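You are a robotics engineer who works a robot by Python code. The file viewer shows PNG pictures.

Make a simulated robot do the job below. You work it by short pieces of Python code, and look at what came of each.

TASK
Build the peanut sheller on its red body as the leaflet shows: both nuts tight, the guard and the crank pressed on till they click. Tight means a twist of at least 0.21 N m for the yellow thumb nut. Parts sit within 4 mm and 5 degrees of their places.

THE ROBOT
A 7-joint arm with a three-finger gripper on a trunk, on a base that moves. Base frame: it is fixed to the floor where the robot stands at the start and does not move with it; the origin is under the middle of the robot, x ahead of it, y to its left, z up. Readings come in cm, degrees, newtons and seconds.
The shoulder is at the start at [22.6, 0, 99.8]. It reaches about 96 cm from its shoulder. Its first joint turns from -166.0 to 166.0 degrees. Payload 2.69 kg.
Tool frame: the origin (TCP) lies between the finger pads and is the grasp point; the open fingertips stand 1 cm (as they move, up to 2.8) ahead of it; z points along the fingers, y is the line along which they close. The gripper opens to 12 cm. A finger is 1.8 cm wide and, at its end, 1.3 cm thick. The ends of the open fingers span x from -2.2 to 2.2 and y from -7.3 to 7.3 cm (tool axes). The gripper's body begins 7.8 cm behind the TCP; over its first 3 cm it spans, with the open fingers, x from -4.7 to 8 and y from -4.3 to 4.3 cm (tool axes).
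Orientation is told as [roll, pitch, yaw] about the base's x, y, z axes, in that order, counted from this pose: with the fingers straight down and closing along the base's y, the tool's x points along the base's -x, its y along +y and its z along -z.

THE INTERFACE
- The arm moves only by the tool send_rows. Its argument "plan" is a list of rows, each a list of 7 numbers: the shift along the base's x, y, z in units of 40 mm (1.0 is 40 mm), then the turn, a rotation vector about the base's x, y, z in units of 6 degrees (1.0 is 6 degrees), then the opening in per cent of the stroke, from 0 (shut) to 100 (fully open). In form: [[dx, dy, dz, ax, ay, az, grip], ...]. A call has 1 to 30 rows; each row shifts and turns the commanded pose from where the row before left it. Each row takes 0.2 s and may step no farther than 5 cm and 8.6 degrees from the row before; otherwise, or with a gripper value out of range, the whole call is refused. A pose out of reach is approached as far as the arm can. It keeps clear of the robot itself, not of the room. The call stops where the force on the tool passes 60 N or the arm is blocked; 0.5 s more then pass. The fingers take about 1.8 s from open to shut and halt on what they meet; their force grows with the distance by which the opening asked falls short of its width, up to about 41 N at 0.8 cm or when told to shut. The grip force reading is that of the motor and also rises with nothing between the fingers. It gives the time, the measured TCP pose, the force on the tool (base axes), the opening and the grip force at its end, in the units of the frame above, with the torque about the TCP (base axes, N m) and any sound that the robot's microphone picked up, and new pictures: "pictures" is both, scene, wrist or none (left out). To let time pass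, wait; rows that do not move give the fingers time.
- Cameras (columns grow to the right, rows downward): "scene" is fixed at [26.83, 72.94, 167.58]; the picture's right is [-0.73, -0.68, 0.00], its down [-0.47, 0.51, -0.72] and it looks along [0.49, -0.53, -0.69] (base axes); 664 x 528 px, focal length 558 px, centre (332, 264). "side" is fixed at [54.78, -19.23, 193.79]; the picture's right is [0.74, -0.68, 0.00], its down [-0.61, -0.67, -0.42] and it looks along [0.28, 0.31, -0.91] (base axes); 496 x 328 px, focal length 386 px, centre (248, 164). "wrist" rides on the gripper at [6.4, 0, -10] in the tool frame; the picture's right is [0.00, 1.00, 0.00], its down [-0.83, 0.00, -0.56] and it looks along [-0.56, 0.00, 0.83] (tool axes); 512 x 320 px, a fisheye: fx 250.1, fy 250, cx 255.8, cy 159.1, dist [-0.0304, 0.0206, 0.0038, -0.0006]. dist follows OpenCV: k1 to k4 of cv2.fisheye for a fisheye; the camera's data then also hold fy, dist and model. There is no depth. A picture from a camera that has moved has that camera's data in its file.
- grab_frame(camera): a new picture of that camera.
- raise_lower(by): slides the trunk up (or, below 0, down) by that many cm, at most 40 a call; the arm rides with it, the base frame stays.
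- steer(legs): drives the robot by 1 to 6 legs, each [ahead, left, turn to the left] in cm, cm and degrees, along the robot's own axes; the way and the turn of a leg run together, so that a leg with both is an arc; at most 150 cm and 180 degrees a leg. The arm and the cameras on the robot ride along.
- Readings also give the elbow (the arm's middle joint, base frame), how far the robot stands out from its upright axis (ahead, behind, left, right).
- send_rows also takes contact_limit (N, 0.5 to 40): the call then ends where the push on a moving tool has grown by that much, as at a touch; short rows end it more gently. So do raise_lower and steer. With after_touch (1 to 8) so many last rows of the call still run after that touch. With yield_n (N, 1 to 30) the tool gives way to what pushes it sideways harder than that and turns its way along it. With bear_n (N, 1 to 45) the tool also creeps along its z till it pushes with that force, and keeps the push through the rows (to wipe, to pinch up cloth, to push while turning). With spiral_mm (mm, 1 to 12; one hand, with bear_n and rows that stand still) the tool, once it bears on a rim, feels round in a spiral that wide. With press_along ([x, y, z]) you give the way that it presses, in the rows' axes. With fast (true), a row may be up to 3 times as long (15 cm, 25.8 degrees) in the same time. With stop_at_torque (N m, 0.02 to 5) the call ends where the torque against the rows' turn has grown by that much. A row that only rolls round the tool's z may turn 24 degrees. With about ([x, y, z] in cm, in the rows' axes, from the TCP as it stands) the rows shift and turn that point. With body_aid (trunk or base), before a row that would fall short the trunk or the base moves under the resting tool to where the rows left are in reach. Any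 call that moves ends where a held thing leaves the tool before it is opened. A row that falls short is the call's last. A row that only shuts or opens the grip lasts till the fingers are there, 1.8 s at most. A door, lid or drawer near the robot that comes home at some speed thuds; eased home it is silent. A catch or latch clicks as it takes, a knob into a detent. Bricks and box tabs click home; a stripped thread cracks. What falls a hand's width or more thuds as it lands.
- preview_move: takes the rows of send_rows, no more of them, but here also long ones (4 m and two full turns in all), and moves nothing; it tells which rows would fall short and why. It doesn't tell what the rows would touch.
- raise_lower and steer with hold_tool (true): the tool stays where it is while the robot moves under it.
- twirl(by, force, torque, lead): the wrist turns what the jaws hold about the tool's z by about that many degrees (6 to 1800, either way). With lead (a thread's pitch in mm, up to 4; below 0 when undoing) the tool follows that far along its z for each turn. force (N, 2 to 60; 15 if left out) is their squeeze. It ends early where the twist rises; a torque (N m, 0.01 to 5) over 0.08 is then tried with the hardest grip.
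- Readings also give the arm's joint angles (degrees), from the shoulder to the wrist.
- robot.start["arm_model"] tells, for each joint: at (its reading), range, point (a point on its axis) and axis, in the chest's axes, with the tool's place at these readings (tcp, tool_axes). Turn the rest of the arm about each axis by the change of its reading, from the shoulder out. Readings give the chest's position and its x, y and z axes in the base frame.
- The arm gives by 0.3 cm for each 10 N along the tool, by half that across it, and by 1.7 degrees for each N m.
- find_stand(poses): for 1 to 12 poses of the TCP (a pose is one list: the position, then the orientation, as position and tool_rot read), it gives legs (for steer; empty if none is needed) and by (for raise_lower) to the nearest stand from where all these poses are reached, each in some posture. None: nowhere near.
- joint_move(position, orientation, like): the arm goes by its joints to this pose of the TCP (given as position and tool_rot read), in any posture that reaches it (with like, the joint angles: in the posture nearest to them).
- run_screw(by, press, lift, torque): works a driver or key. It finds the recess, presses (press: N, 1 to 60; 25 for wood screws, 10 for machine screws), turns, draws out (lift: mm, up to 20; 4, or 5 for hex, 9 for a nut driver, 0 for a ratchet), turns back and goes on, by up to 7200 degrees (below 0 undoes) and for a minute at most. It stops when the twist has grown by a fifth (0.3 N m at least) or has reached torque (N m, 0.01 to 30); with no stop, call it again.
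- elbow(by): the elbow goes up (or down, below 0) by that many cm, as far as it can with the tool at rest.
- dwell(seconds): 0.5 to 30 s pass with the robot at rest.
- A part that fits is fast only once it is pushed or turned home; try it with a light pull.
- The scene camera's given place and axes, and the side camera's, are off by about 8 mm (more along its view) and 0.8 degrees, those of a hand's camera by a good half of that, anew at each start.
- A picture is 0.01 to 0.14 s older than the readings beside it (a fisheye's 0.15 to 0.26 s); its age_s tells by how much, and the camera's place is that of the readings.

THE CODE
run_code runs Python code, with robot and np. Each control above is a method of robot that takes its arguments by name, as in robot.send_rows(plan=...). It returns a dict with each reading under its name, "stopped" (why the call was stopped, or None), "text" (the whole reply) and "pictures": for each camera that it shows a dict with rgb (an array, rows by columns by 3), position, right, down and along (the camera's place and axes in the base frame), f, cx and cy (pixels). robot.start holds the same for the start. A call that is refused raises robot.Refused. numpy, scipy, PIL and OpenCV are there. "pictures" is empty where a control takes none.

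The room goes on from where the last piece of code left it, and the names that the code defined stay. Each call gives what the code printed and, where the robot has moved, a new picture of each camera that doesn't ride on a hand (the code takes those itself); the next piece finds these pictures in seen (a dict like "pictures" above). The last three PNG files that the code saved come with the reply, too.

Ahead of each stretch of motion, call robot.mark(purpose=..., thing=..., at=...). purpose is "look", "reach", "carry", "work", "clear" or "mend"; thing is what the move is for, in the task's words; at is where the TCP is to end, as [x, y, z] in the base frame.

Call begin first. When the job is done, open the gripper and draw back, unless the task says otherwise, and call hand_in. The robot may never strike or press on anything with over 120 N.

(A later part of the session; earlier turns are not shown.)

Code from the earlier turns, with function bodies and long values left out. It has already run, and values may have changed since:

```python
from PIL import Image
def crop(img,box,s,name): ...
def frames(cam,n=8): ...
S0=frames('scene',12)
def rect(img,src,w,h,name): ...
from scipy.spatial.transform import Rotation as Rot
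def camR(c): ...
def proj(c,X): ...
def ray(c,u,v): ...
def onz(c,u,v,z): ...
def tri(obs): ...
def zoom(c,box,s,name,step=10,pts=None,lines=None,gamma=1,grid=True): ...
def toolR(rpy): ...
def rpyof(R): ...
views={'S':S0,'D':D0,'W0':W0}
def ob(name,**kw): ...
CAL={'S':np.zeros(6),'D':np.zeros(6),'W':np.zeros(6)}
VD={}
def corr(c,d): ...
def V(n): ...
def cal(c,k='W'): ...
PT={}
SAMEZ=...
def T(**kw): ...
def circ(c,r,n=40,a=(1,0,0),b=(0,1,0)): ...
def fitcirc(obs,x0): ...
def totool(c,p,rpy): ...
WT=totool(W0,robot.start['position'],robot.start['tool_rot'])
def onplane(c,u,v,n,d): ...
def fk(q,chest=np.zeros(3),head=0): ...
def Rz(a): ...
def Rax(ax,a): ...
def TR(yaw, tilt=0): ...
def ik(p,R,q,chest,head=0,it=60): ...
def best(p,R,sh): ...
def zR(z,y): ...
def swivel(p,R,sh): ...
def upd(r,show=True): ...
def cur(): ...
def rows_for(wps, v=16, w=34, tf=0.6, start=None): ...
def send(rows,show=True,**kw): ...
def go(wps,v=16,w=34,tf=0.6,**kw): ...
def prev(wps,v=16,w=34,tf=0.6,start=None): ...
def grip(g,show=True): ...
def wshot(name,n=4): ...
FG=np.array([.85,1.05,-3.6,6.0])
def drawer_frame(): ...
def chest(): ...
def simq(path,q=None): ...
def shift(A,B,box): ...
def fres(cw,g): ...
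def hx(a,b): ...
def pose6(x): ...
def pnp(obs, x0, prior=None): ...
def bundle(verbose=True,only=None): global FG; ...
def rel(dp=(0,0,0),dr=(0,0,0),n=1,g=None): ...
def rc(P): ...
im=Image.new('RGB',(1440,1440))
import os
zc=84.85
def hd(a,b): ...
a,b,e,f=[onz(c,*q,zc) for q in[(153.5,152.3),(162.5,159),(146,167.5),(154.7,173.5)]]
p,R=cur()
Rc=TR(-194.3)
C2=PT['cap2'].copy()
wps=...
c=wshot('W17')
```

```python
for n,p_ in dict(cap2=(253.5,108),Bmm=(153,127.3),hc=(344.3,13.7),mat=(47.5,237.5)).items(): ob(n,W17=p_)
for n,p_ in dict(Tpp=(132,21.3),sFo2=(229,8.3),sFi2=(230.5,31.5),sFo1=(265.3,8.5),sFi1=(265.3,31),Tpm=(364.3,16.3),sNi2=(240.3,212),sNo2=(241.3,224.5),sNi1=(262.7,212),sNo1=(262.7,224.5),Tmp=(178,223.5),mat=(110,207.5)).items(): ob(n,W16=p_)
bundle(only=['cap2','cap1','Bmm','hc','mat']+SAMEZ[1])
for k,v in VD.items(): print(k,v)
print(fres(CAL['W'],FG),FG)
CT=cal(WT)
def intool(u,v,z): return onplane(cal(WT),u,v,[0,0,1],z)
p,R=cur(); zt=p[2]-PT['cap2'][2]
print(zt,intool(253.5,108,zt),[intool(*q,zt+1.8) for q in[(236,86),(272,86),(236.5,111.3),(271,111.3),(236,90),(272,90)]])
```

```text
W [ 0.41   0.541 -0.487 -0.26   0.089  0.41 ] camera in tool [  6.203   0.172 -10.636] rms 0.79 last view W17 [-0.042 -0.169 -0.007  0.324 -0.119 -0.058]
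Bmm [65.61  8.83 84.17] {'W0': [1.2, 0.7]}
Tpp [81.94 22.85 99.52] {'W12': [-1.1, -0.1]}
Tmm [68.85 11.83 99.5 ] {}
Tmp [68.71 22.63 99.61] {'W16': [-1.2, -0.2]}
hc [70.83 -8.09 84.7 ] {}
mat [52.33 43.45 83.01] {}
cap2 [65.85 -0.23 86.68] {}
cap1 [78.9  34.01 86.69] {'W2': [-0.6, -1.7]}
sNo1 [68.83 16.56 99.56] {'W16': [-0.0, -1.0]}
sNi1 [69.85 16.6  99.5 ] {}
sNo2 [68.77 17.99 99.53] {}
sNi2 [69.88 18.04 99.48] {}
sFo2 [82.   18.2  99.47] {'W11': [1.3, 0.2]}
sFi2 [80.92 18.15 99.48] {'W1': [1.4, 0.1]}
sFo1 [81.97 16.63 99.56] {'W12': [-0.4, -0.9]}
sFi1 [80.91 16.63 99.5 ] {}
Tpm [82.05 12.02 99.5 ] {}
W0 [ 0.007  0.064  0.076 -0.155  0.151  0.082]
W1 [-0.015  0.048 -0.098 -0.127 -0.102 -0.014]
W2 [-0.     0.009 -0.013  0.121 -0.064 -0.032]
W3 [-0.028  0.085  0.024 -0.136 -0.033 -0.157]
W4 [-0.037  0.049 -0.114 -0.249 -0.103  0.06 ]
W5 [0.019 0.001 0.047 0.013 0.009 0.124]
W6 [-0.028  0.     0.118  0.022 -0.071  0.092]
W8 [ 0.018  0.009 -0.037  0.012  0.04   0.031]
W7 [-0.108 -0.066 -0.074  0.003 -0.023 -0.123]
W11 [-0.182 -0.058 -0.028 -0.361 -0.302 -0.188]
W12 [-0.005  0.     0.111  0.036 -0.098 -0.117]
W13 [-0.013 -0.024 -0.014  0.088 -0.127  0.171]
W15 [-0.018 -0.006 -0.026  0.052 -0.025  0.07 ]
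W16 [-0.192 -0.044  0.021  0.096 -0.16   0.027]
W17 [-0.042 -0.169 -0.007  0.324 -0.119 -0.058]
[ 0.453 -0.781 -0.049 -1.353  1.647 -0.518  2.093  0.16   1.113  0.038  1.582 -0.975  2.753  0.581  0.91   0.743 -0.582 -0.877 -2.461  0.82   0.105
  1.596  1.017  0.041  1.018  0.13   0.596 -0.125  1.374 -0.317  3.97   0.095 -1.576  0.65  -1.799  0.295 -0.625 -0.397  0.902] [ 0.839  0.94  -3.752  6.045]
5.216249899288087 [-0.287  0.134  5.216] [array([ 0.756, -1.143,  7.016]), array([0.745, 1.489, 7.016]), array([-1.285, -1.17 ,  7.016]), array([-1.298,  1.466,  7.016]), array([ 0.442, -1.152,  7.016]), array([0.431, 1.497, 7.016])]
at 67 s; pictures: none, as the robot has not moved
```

```python
def relpath(segs,v=8,w=30,tf=0.4):
    # smooth relative path: segs = list of (dp, drotvec or None, grip or None[,speed]) cumulative from the commanded pose
    p0,R0_=cur(); wps=[]
    for s in segs:
        wps.append((p0+np.array(s[0],float),(Rot.from_rotvec(np.radians(s[1])).as_matrix()@R0_) if len(s)>1 and s[1] is not None else None,s[2] if len(s)>2 else None)+tuple(s[3:]))
    return rows_for(wps,v,w,tf)[0]
p,R=cur()
robot.mark(purpose='reach',thing='bearing cap',at=list(p+R@[-0.28,0.05,3.75]))
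dxy=R@np.array([-0.28,0.05,0])
send(relpath([(dxy+[0,0,-1.5],None,22),(dxy+[0,0,-3.75],None,20)],v=7))
grip(0)
c=wshot('W18'); zoom(c,(200,55,310,190),8,'a.png',step=5,gamma=0.7)
```

```text
t 69.0 stop None p [65.62, 0.02, 88.21] rot [0.0, 0.0, 165.4] F [0.1, 0.0, 0.0] M [0.0, 0.01, -0.04] open 2.38 ff 0.1 q [92.9, 100.2, -77.5, 139.2, -73.9, 90.2, 62.2] elb [38.88, -24.06, 110.75] chz 103.52 {"joints allow a turn about the tool's z of": [90.0, -240.0]}
t 70.0 stop None p [65.62, 0.02, 88.2] rot [0.0, -0.1, 165.4] F [0.1, 0.5, 0.1] M [-0.01, 0.02, -0.01] open 1.0 ff 40.5 q [92.9, 100.2, -77.6, 139.2, -73.9, 90.2, 62.2] elb [38.88, -24.06, 110.75] chz 103.51 {'mean force': [-0.01, -0.15, -0.1], "joints allow a turn about the tool's z of": [90.0, -240.0]}
at 70 s; pictures: scene, side, a.png
```

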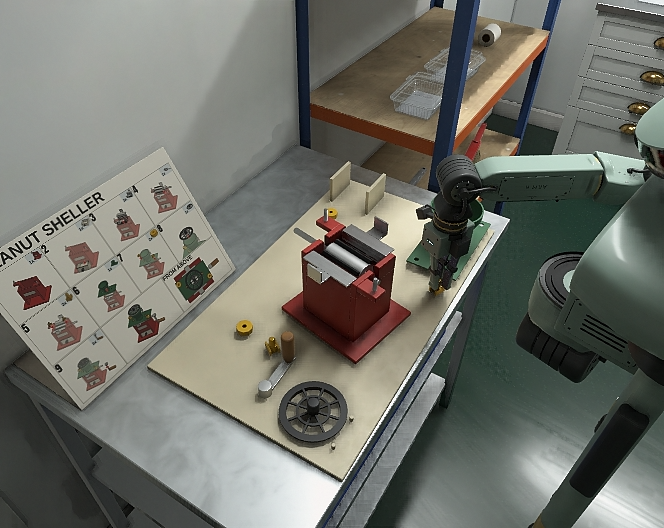

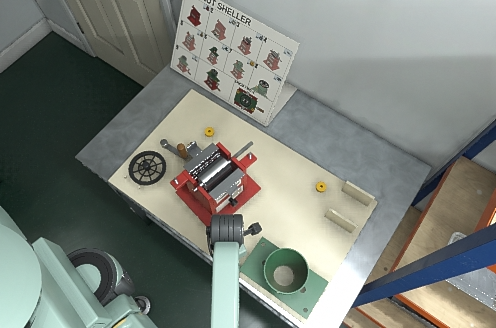

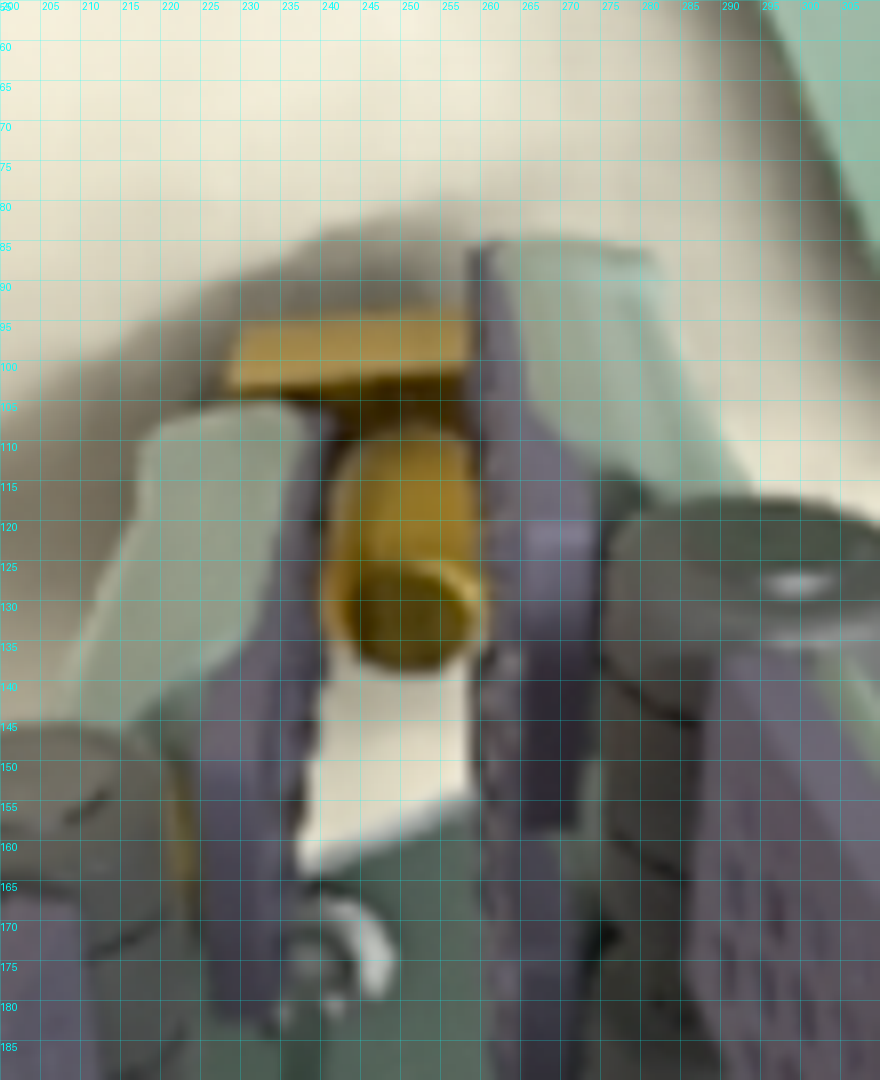

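```python
a,b=intool(228.5,103.3,3.27),intool(258.5,101.5,3.27); print(a,b,intool(251,131.7,1.47),intool(230.5,95.3,4.9),intool(258.5,93.3,4.9))
e=b-a; dy=np.degrees(np.arctan2(e[0],e[1])); print('turn in grip',dy)
p,R=cur(); ew=R@e; print('flange heading',np.degrees(np.arctan2(ew[1],ew[0])))
yaw=-194.6+(-89.6-np.degrees(np.arctan2(ew[1],ew[0]))); print(yaw)
Rq=TR(yaw); SLN=np.array([69.33,17.30,0])
wps=[((p[0],p[1],93),None,None,12),((66.8,3,106),None),((69.33,17.35,108),Rq),((69.33,17.35,105.4),Rq,None,8)]
prev(wps)
robot.mark(purpose='carry',thing='bearing cap',at=[69.33,17.35,102.6])
go(wps)
c=wshot('W19'); zoom(c,(140,0,360,200),6,'a.png',step=10,pts=list(PT.values()),grid=False,gamma=0.8)
S9=frames('scene',8); zoom(S9,(345,235,400,300),16,'b.png',gamma=0.8,step=5)
```

```text
[ 0.834 -1.345  3.27 ] [0.928 0.436 3.27 ] [-0.154  0.     1.47 ] [ 0.77  -1.366  4.9  ] [0.889 0.464 4.9  ]
turn in grip 3.0413607028148437
flange heading -101.55864392074469
-182.6413560792553
16 rows: every row is in reach
t 73.7 stop None p [69.32, 17.36, 105.31] rot [0.1, 0.1, 177.6] F [-0.2, -0.3, -0.8] M [-0.04, 0.02, 0.02] open 1.0 ff 40.8 q [61.3, 116.3, -59.7, 121.6, -51.7, 98.8, 73.2] elb [54.72, -15.06, 121.33] chz 103.79 {"joints allow a turn about the tool's z of": [100.0, -250.0]}
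at 74 s; pictures: scene, side, a.png, b.png
```

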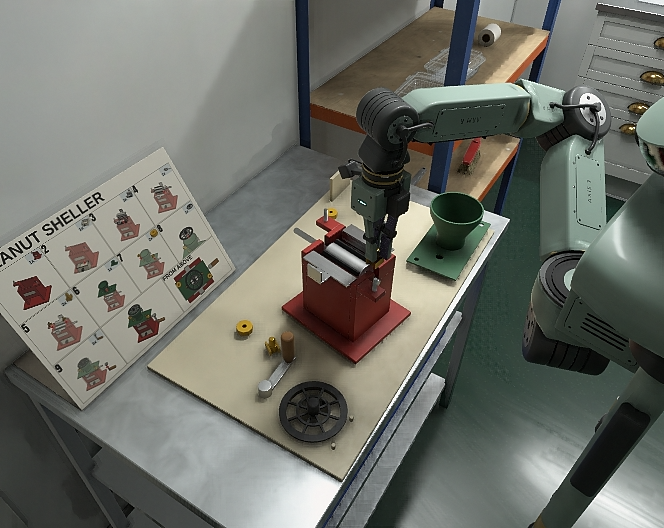

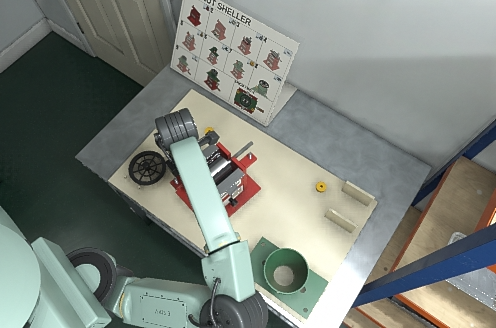

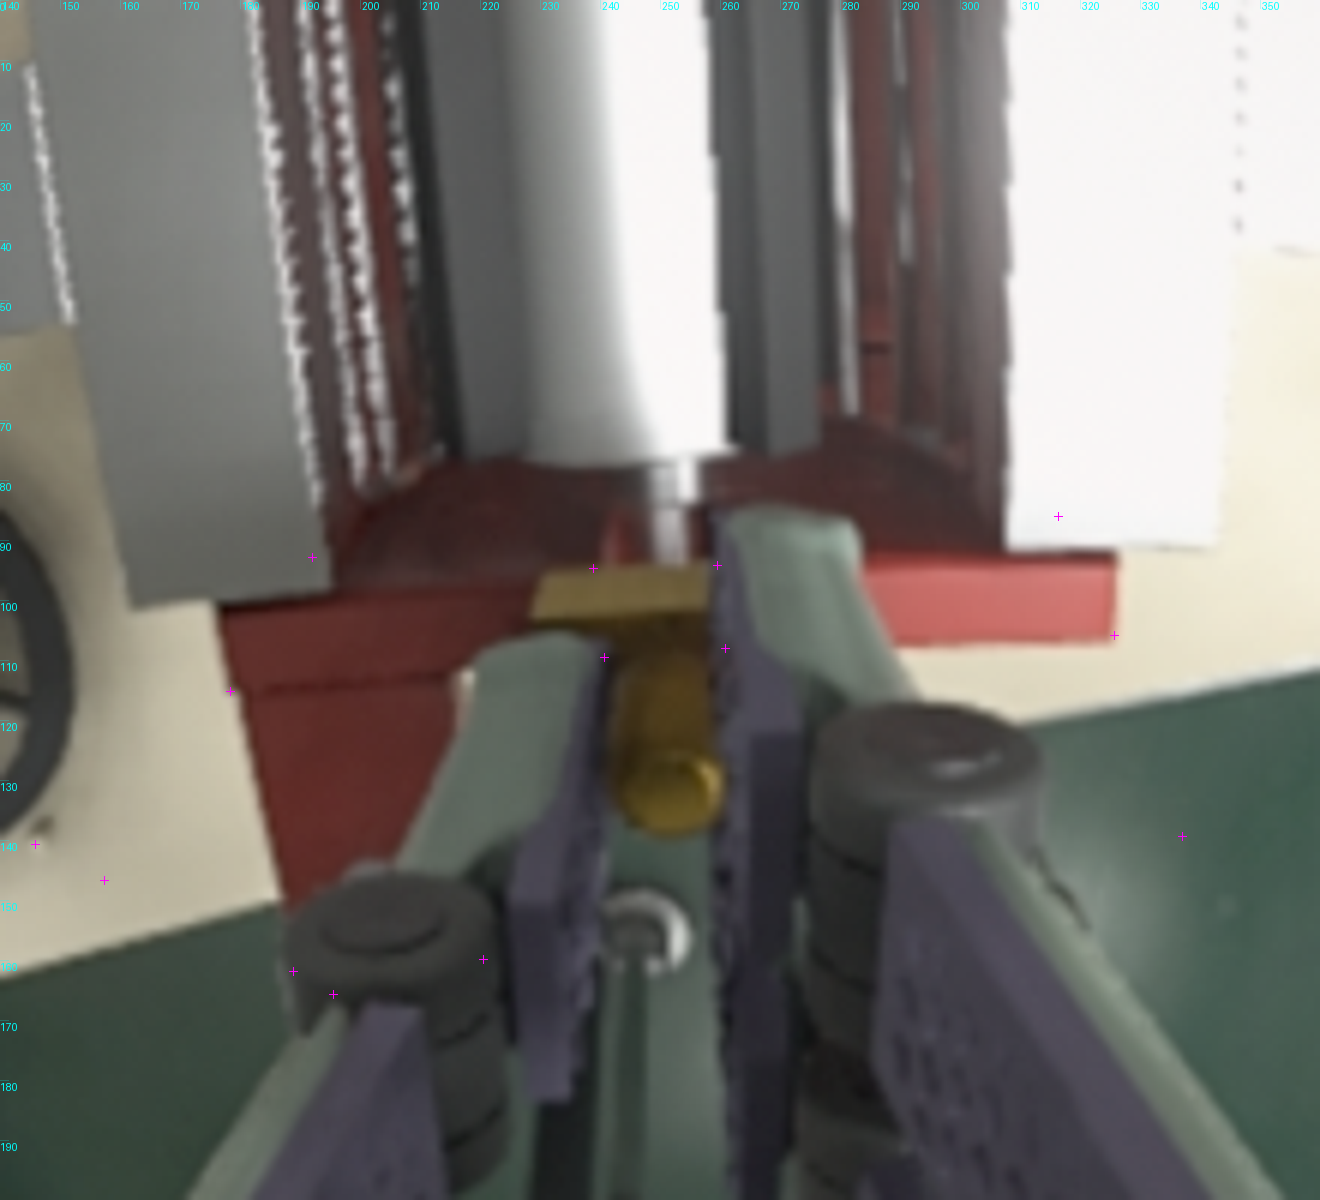

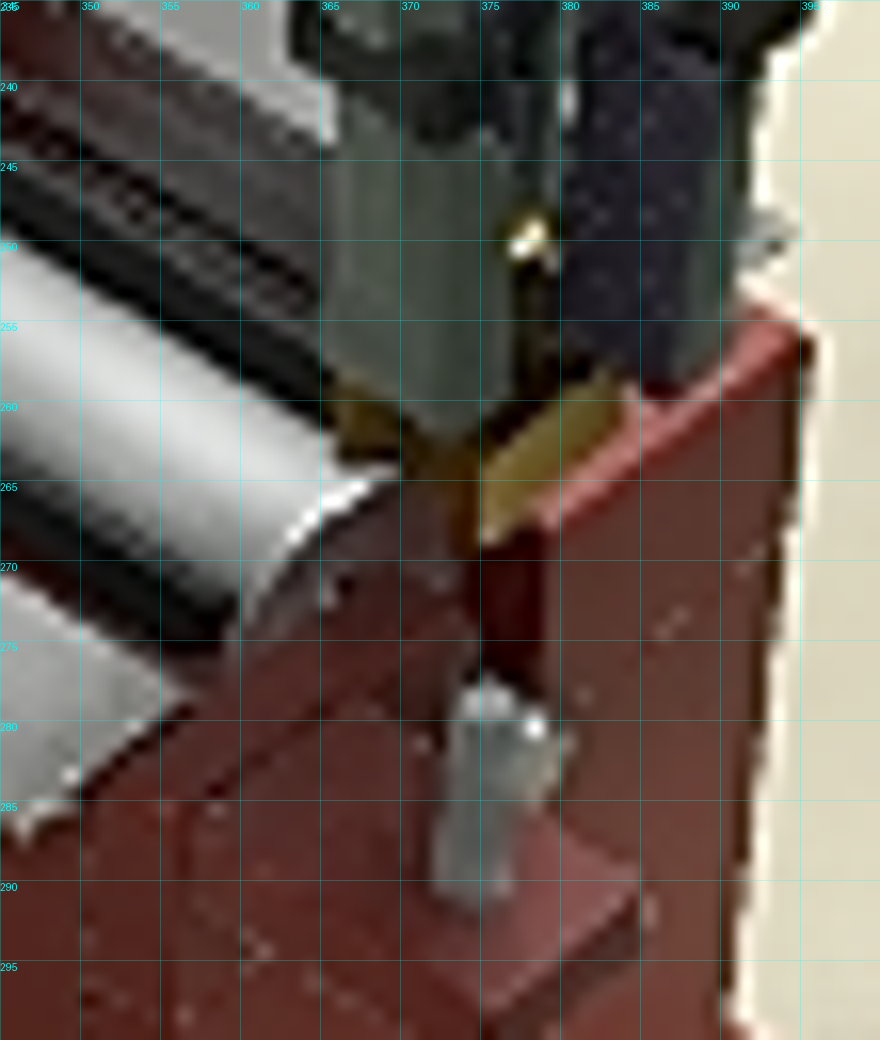

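```python
def wall_in_tool(px,width=10.87):
    # px: inner-left, inner-right, outer-left, outer-right; the depth is solved from the known width
    for z in np.arange(3,9,0.01):
        Q=np.array([intool(*q,z) for q in px])
        if (np.linalg.norm(Q[1]-Q[0])+np.linalg.norm(Q[3]-Q[2]))/2>=width: break
    e=(Q[1]-Q[0]+Q[3]-Q[2]); return Q.mean(0),np.degrees(np.arctan2(e[0],e[1])),Q
print(np.linalg.norm(PT['Tmm']-PT['Tmp']),np.linalg.norm(PT['Tpm']-PT['Tpp']))
Wc,wa,Q=wall_in_tool([(176,101.3),(326.5,93.5),(179.3,115.5),(326,106.3)],10.83); print(Wc,wa,Q)
print([intool(*q,5.8) for q in[(176,101.3),(326.5,93.5),(179.3,115.5),(326,106.3)]])
a,b=intool(228.5,103,3.27),intool(258.5,101.7,3.27); print(a,b)
```

```text
10.798037300011233 10.831056568487114
[-0.151 -0.03   5.93 ] 3.2172407377576366 [[ 0.119 -5.489  5.93 ]
 [ 0.652  5.339  5.93 ]
 [-1.028 -5.388  5.93 ]
 [-0.346  5.419  5.93 ]]
[array([ 0.166, -5.444,  5.8  ]), array([0.695, 5.299, 5.8  ]), array([-0.972, -5.345,  5.8  ]), array([-0.294,  5.378,  5.8  ])]
[ 0.853 -1.344  3.27 ] [0.916 0.436 3.27 ]
at 74 s; pictures: none, as the robot has not moved
```

```python
robot.mark(purpose='carry',thing='bearing cap',at=[69.32,17.36,102.5])
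r=send(rel((0,0,-3.2),n=8),contact_limit=6); print(r['text'][-200:])
c=wshot('W20'); zoom(c,(140,0,360,200),6,'a.png',step=10,grid=False,gamma=0.8)
S9=frames('scene',8); zoom(S9,(345,235,400,300),16,'b.png',gamma=0.8,step=5)
```

```text
t 75.9 stop stopped in row 8: the force on the tool changed by as much as was asked; the commanded pose now lies on the row's line, as far along as the tool got p [69.23, 17.29, 102.78] rot [0.0, 0.0, 177.5] F [-2.0, 2.6, 0.3] M [0.11, 0.14, -0.03] open 1.0 ff 41.2 q [61.2, 114.4, -62.2, 124.4, -54.1, 96.6, 74.2] elb [55.05, -15.4, 119.68] chz 103.63 {"joints allow a turn about the tool's z of": [100.0, -250.0], 'stopped in row 8': "the force on the tool changed by as much as was asked; the commanded pose now lies on the row's line, as far along as the tool got"}
], [-0.0018, 1.0, -0.0002], [-0.0002, 0.0002, 1.0]]
stopped in row 8: the force on the tool changed by as much as was asked; the commanded pose now lies on the row's line, as far along as the tool got
at 76 s; pictures: scene, side, a.png, b.png
```

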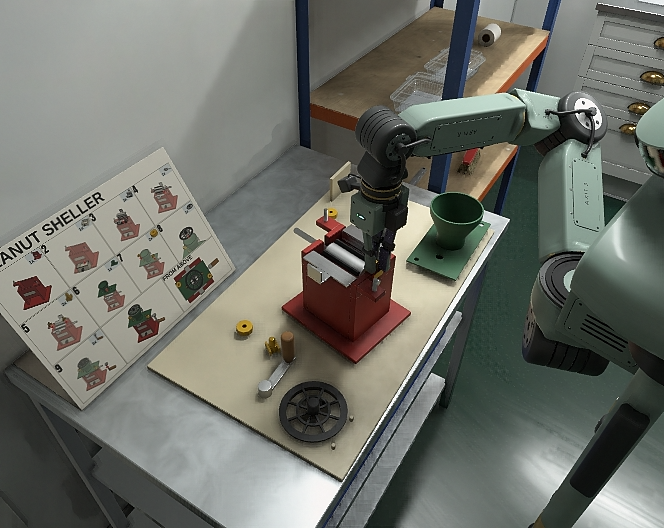

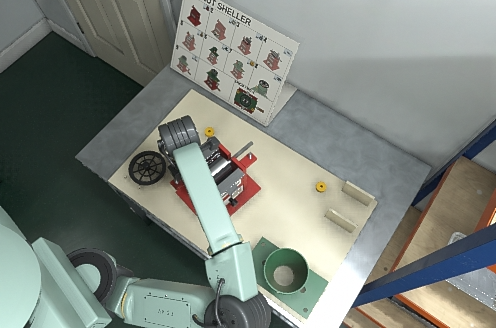

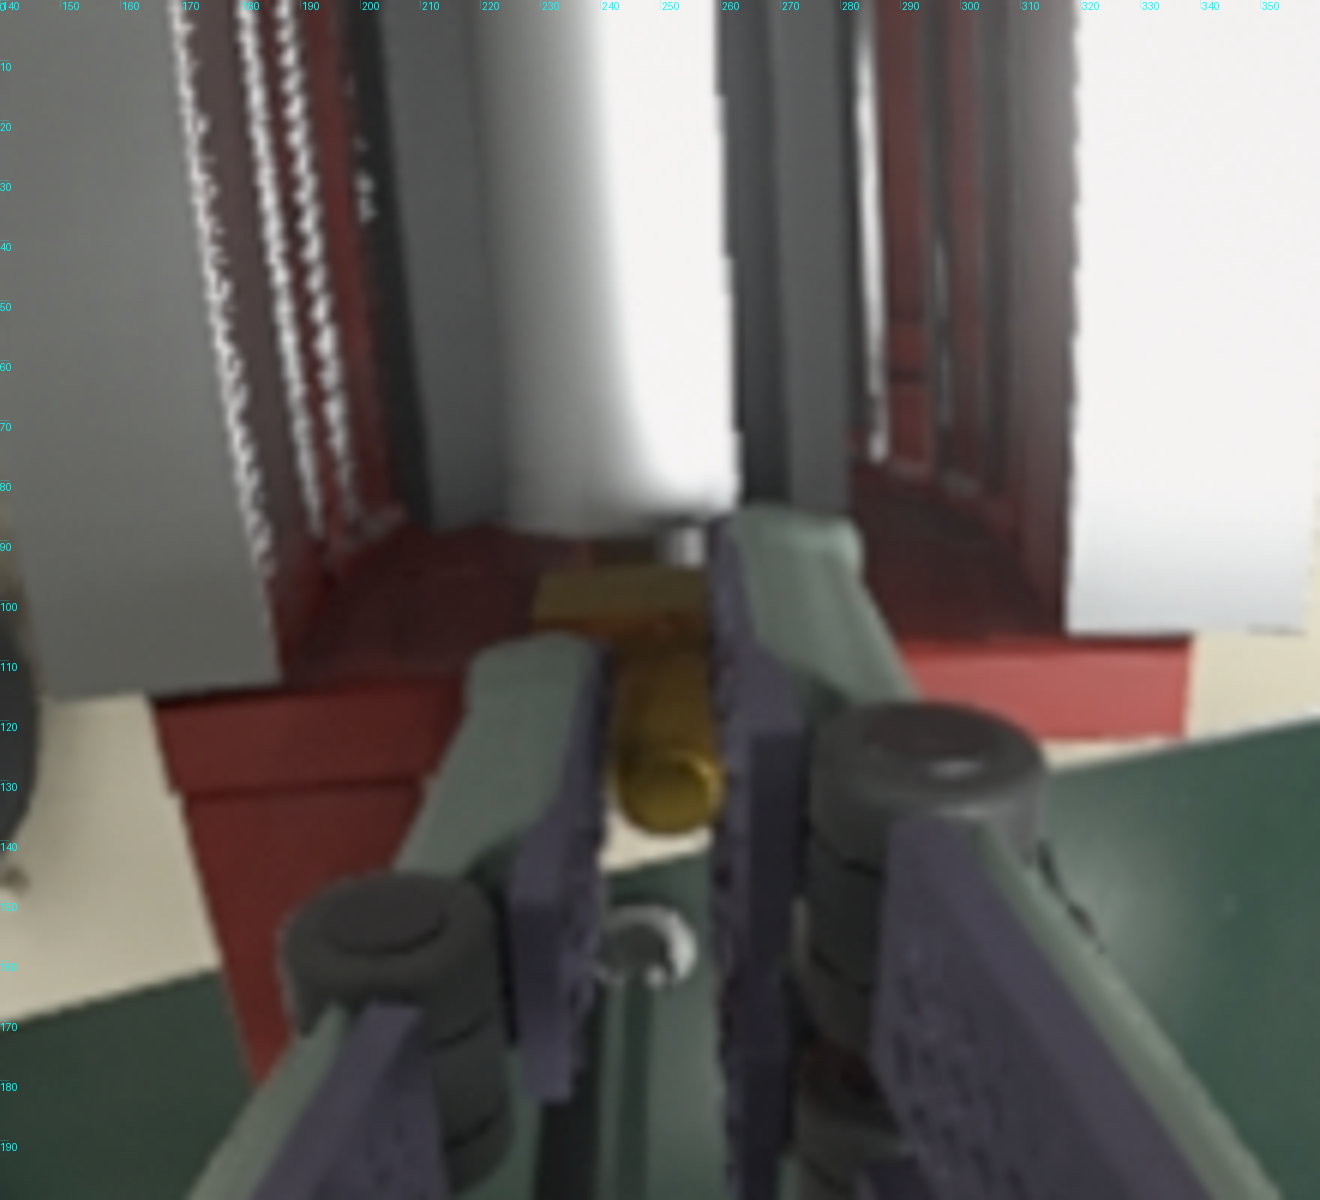

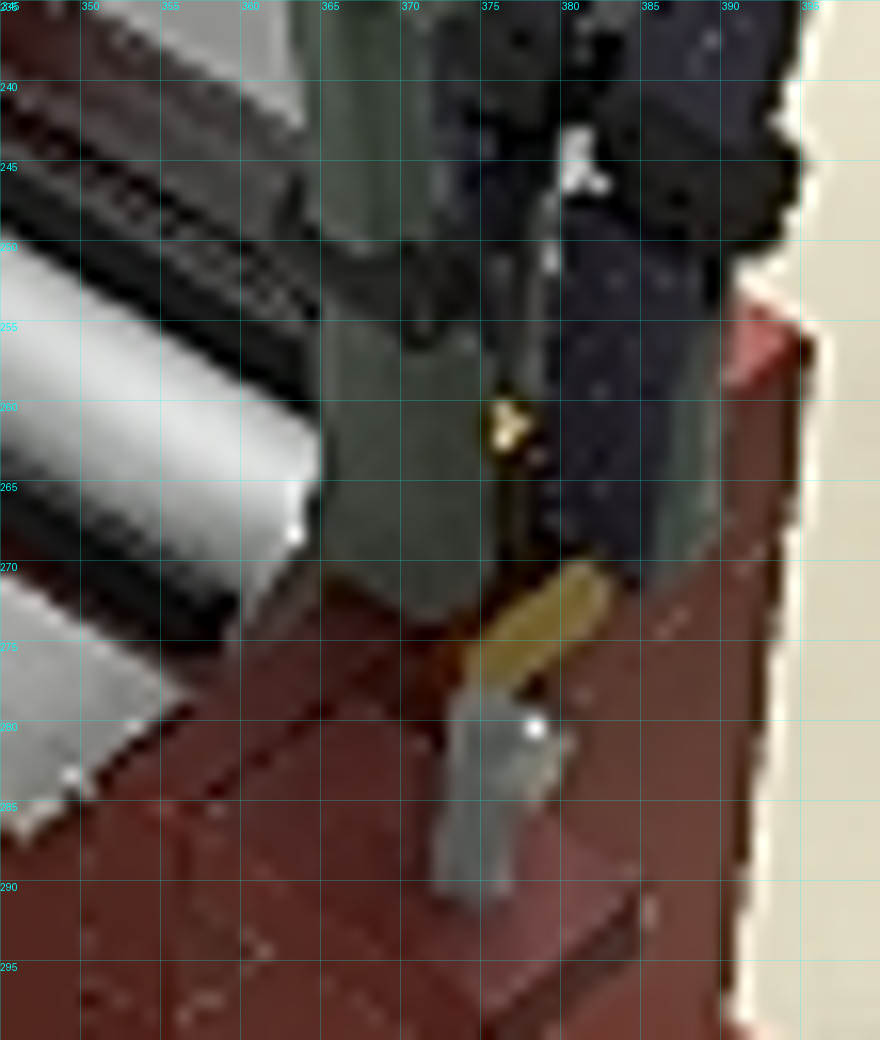

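```python
robot.mark(purpose='clear',thing='bearing cap',at=[69.3,17.3,107])
grip(20)
p,R=cur(); Rc=TR(-150); C1=PT['cap1'].copy()
wps=[((p[0],p[1],108),None,20,10),((77.5,31.5,108),Rc,22),((C1[0],C1[1],102),Rc,22),((C1[0],C1[1],94),Rc,22,12)]
prev(wps)
robot.mark(purpose='reach',thing='bearing cap',at=[C1[0],C1[1],88.2])
go(wps)
c=wshot('W21'); zoom(c,(0,0,512,320),2.8,'a.png',step=20,pts=list(PT.values()),grid=False)
zoom(c,(215,55,295,135),12,'b.png',step=5,gamma=0.8)
```

```text
t 76.7 stop None p [69.3, 17.21, 102.58] rot [0.0, 0.2, 177.3] F [-0.2, -0.5, 0.2] M [0.0, 0.0, 0.01] open 2.41 ff 0.1 q [61.2, 114.6, -62.2, 124.4, -54.3, 96.7, 74.2] elb [55.33, -15.43, 119.88] chz 103.64 {'mean force': [-0.78, 0.56, 0.23], "joints allow a turn about the tool's z of": [100.0, -250.0]}
17 rows: every row is in reach
t 80.5 stop None p [78.74, 34.09, 93.95] rot [-0.1, 0.0, -149.9] F [-0.2, -0.5, 0.9] M [0.02, -0.01, -0.03] open 2.59 ff 0.1 q [25.9, 106.0, -81.4, 104.5, -72.4, 93.9, 50.5] elb [69.41, -1.02, 113.96] chz 103.59 {"joints allow a turn about the tool's z of": [130.0, -220.0]}
at 80 s; pictures: scene, side, a.png, b.png
```

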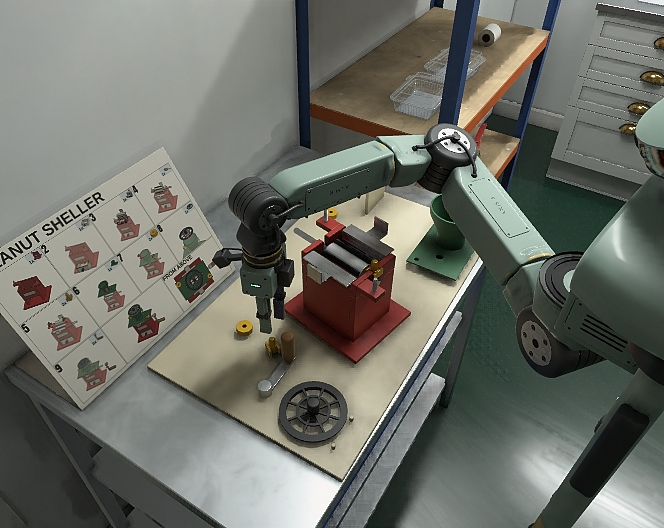

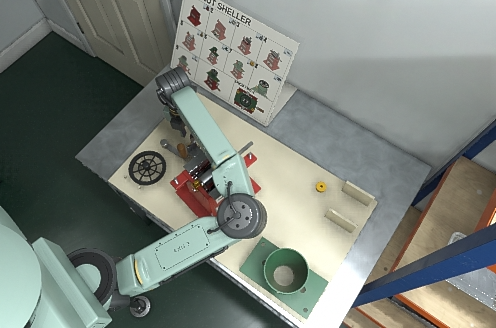

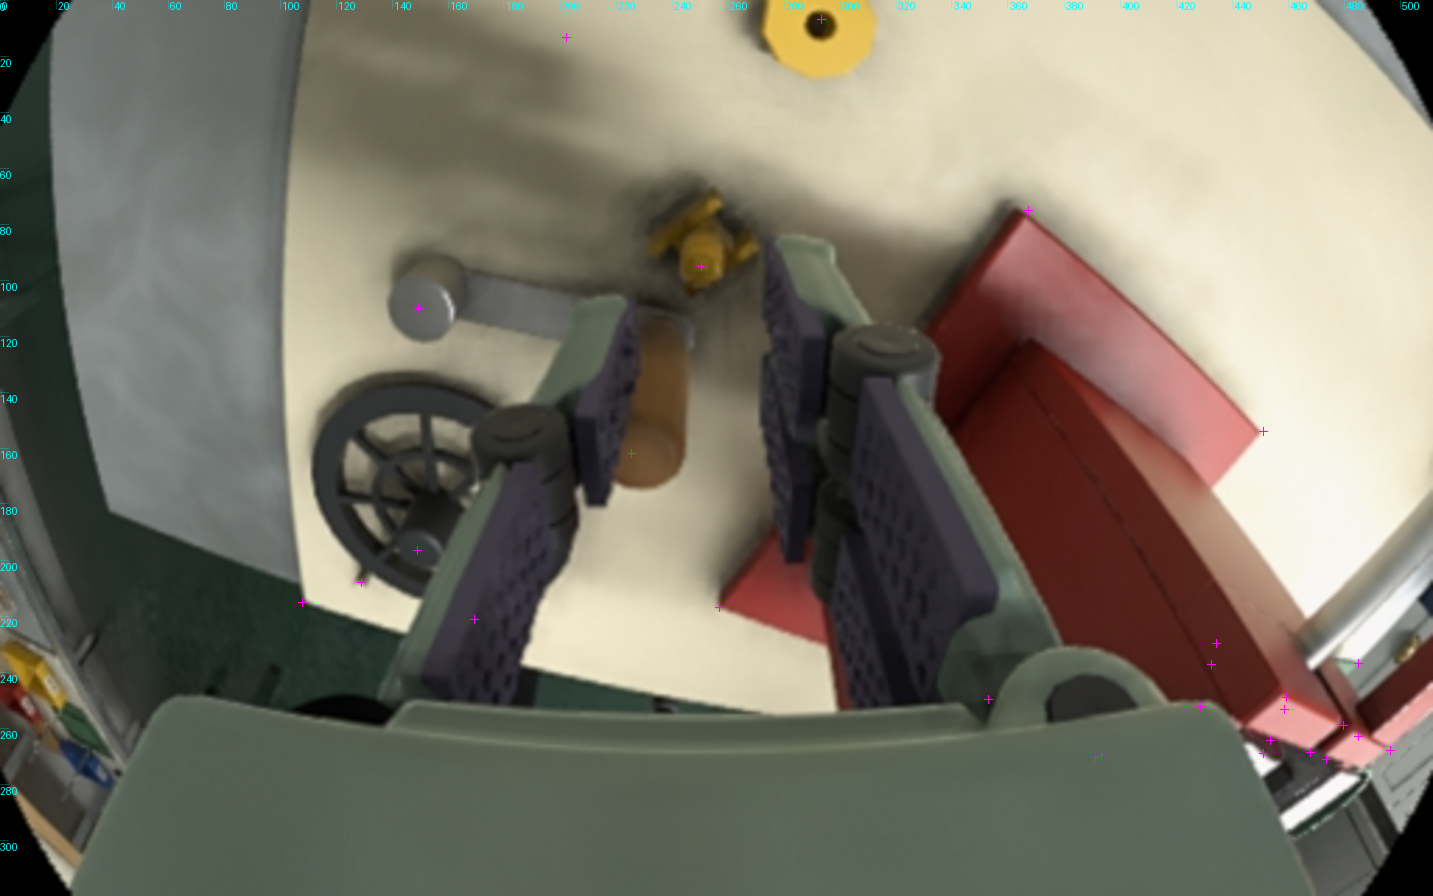

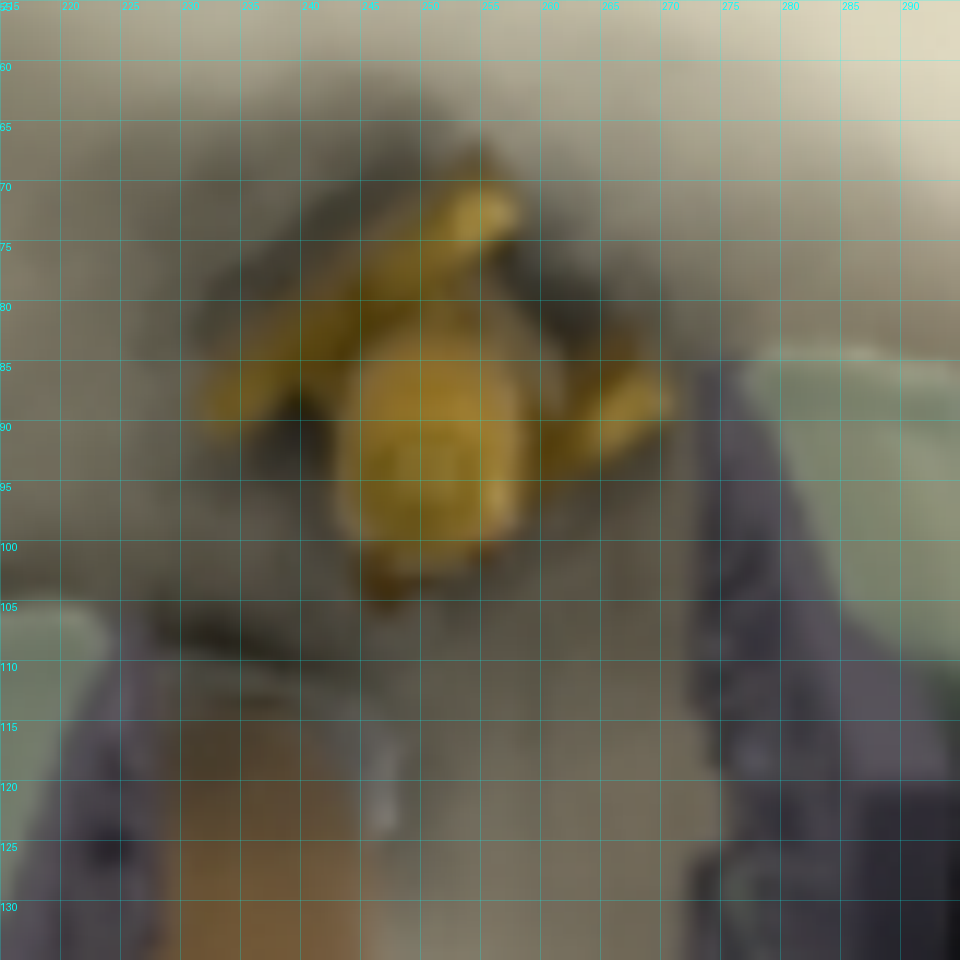

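```python
p,R=cur(); zt=p[2]-86.68
pc=intool(250.6,95.5,zt); Q=np.array([intool(*q,zt+1.8) for q in[(233,90),(256.5,71.7),(246.5,104.5),(270,87.5)]]); e=Q[1]-Q[0]+Q[3]-Q[2]
print(zt,pc,Q.mean(0),np.degrees(np.arctan2(e[0],e[1])),'handle',intool(229,163,p[2]-90.3))
d=np.array([pc[0]+0.08,pc[1]-0.02,0]); dxy=R@d; dz=zt-1.47
robot.mark(purpose='reach',thing='bearing cap',at=list(p+dxy+[0,0,-dz]))
send(relpath([(dxy+[0,0,-2],None,20),(dxy+[0,0,-dz],None,18)],v=8))
grip(0)
c=wshot('W22'); zoom(c,(200,55,310,190),8,'a.png',step=5,gamma=0.6)
```

```text
7.269999999999996 [-0.097 -0.085  7.27 ] [-0.114 -0.04   9.07 ] 38.372983513392626 handle [-3.748 -1.594  3.65 ]
t 82.2 stop None p [78.88, 34.15, 88.16] rot [-0.1, -0.1, -149.9] F [0.3, 0.2, 0.1] M [0.0, -0.03, -0.01] open 2.1 ff 0.0 q [25.8, 102.3, -86.7, 107.2, -77.2, 89.4, 51.7] elb [70.46, -1.15, 111.58] chz 103.59 {"joints allow a turn about the tool's z of": [120.0, -220.0]}
t 83.2 stop None p [78.88, 34.15, 88.16] rot [-0.1, -0.1, -149.9] F [0.7, 0.8, -0.1] M [0.03, 0.01, 0.03] open 1.0 ff 40.6 q [25.8, 102.3, -86.7, 107.2, -77.2, 89.4, 51.7] elb [70.46, -1.15, 111.58] chz 103.59 {'mean force': [-0.14, -0.09, 0.11], "joints allow a turn about the tool's z of": [120.0, -220.0]}
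at 83 s; pictures: scene, side, a.png
```

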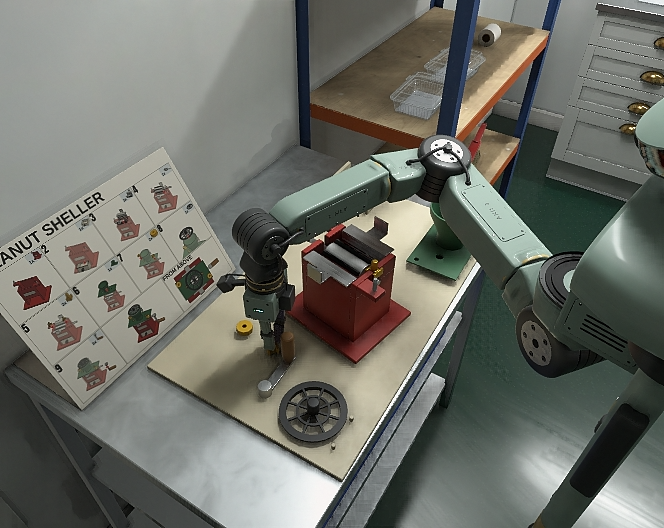

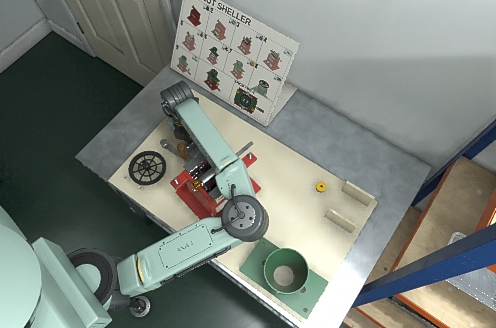

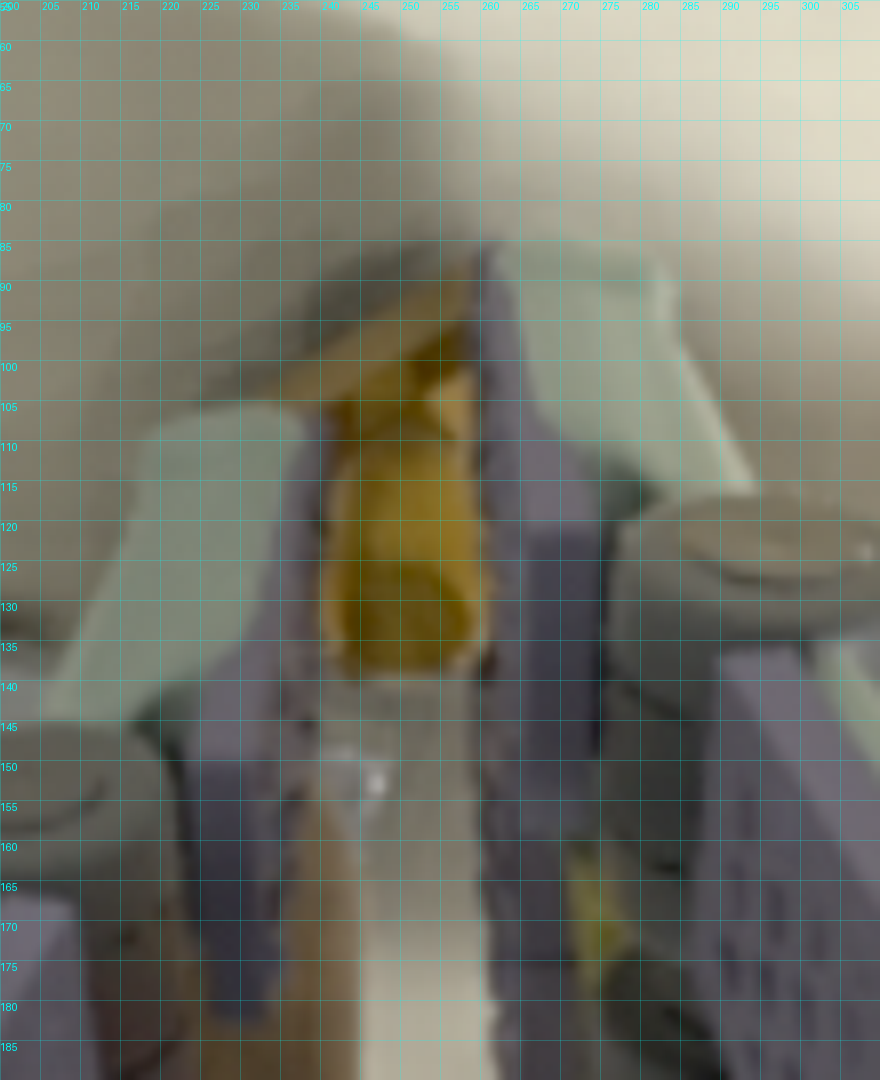

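```python
a,b=intool(241.5,105.2,3.27),intool(258.5,94.8,3.27); e=b-a; a2,b2=intool(232,104,4.9),intool(258.5,87.7,4.9); e2=b2-a2
print(np.degrees(np.arctan2(e[0],e[1])),np.degrees(np.arctan2(e2[0],e2[1])),intool(250.5,132,1.47))
fa=37.5
p,R=cur(); ew=R@[np.sin(np.radians(fa)),np.cos(np.radians(fa)),0]; h=np.degrees(np.arctan2(ew[1],ew[0])); yaw=-149.9+(-89.6-h); print(h,yaw)
Rq=TR(yaw); tgt=np.array([81.45,17.41,0])-Rq@[-0.15,0,0]
wps=[((p[0],p[1],94),None,None,11),((79.5,33,107.5),TR(-170)),((tgt[0],tgt[1],108.3),Rq),((tgt[0],tgt[1],105.4),Rq,None,8)]
prev(wps)
robot.mark(purpose='carry',thing='bearing cap',at=[tgt[0],tgt[1],102.6])
go(wps)
c=wshot('W23'); zoom(c,(140,0,360,200),6,'a.png',step=10,pts=list(PT.values()),grid=False,gamma=0.8)
S9=frames('scene',8); zoom(S9,(295,205,400,295),11,'b.png',gamma=0.8,step=5)
```

```text
33.012501081528825 32.74427098500726 [-0.172 -0.027  1.47 ]
-22.400109852902514 -217.09989014709748
19 rows: every row is in reach
t 87.3 stop None p [81.5, 17.31, 105.36] rot [0.0, -0.1, 143.1] F [-0.3, -0.9, -1.2] M [-0.01, 0.0, 0.01] open 1.0 ff 41.0 q [48.9, 115.0, -71.3, 100.5, -61.4, 102.0, 95.8] elb [60.72, -10.88, 119.63] chz 103.63 {"joints allow a turn about the tool's z of": [80.0, -270.0]}
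at 87 s; pictures: scene, side, a.png, b.png
```

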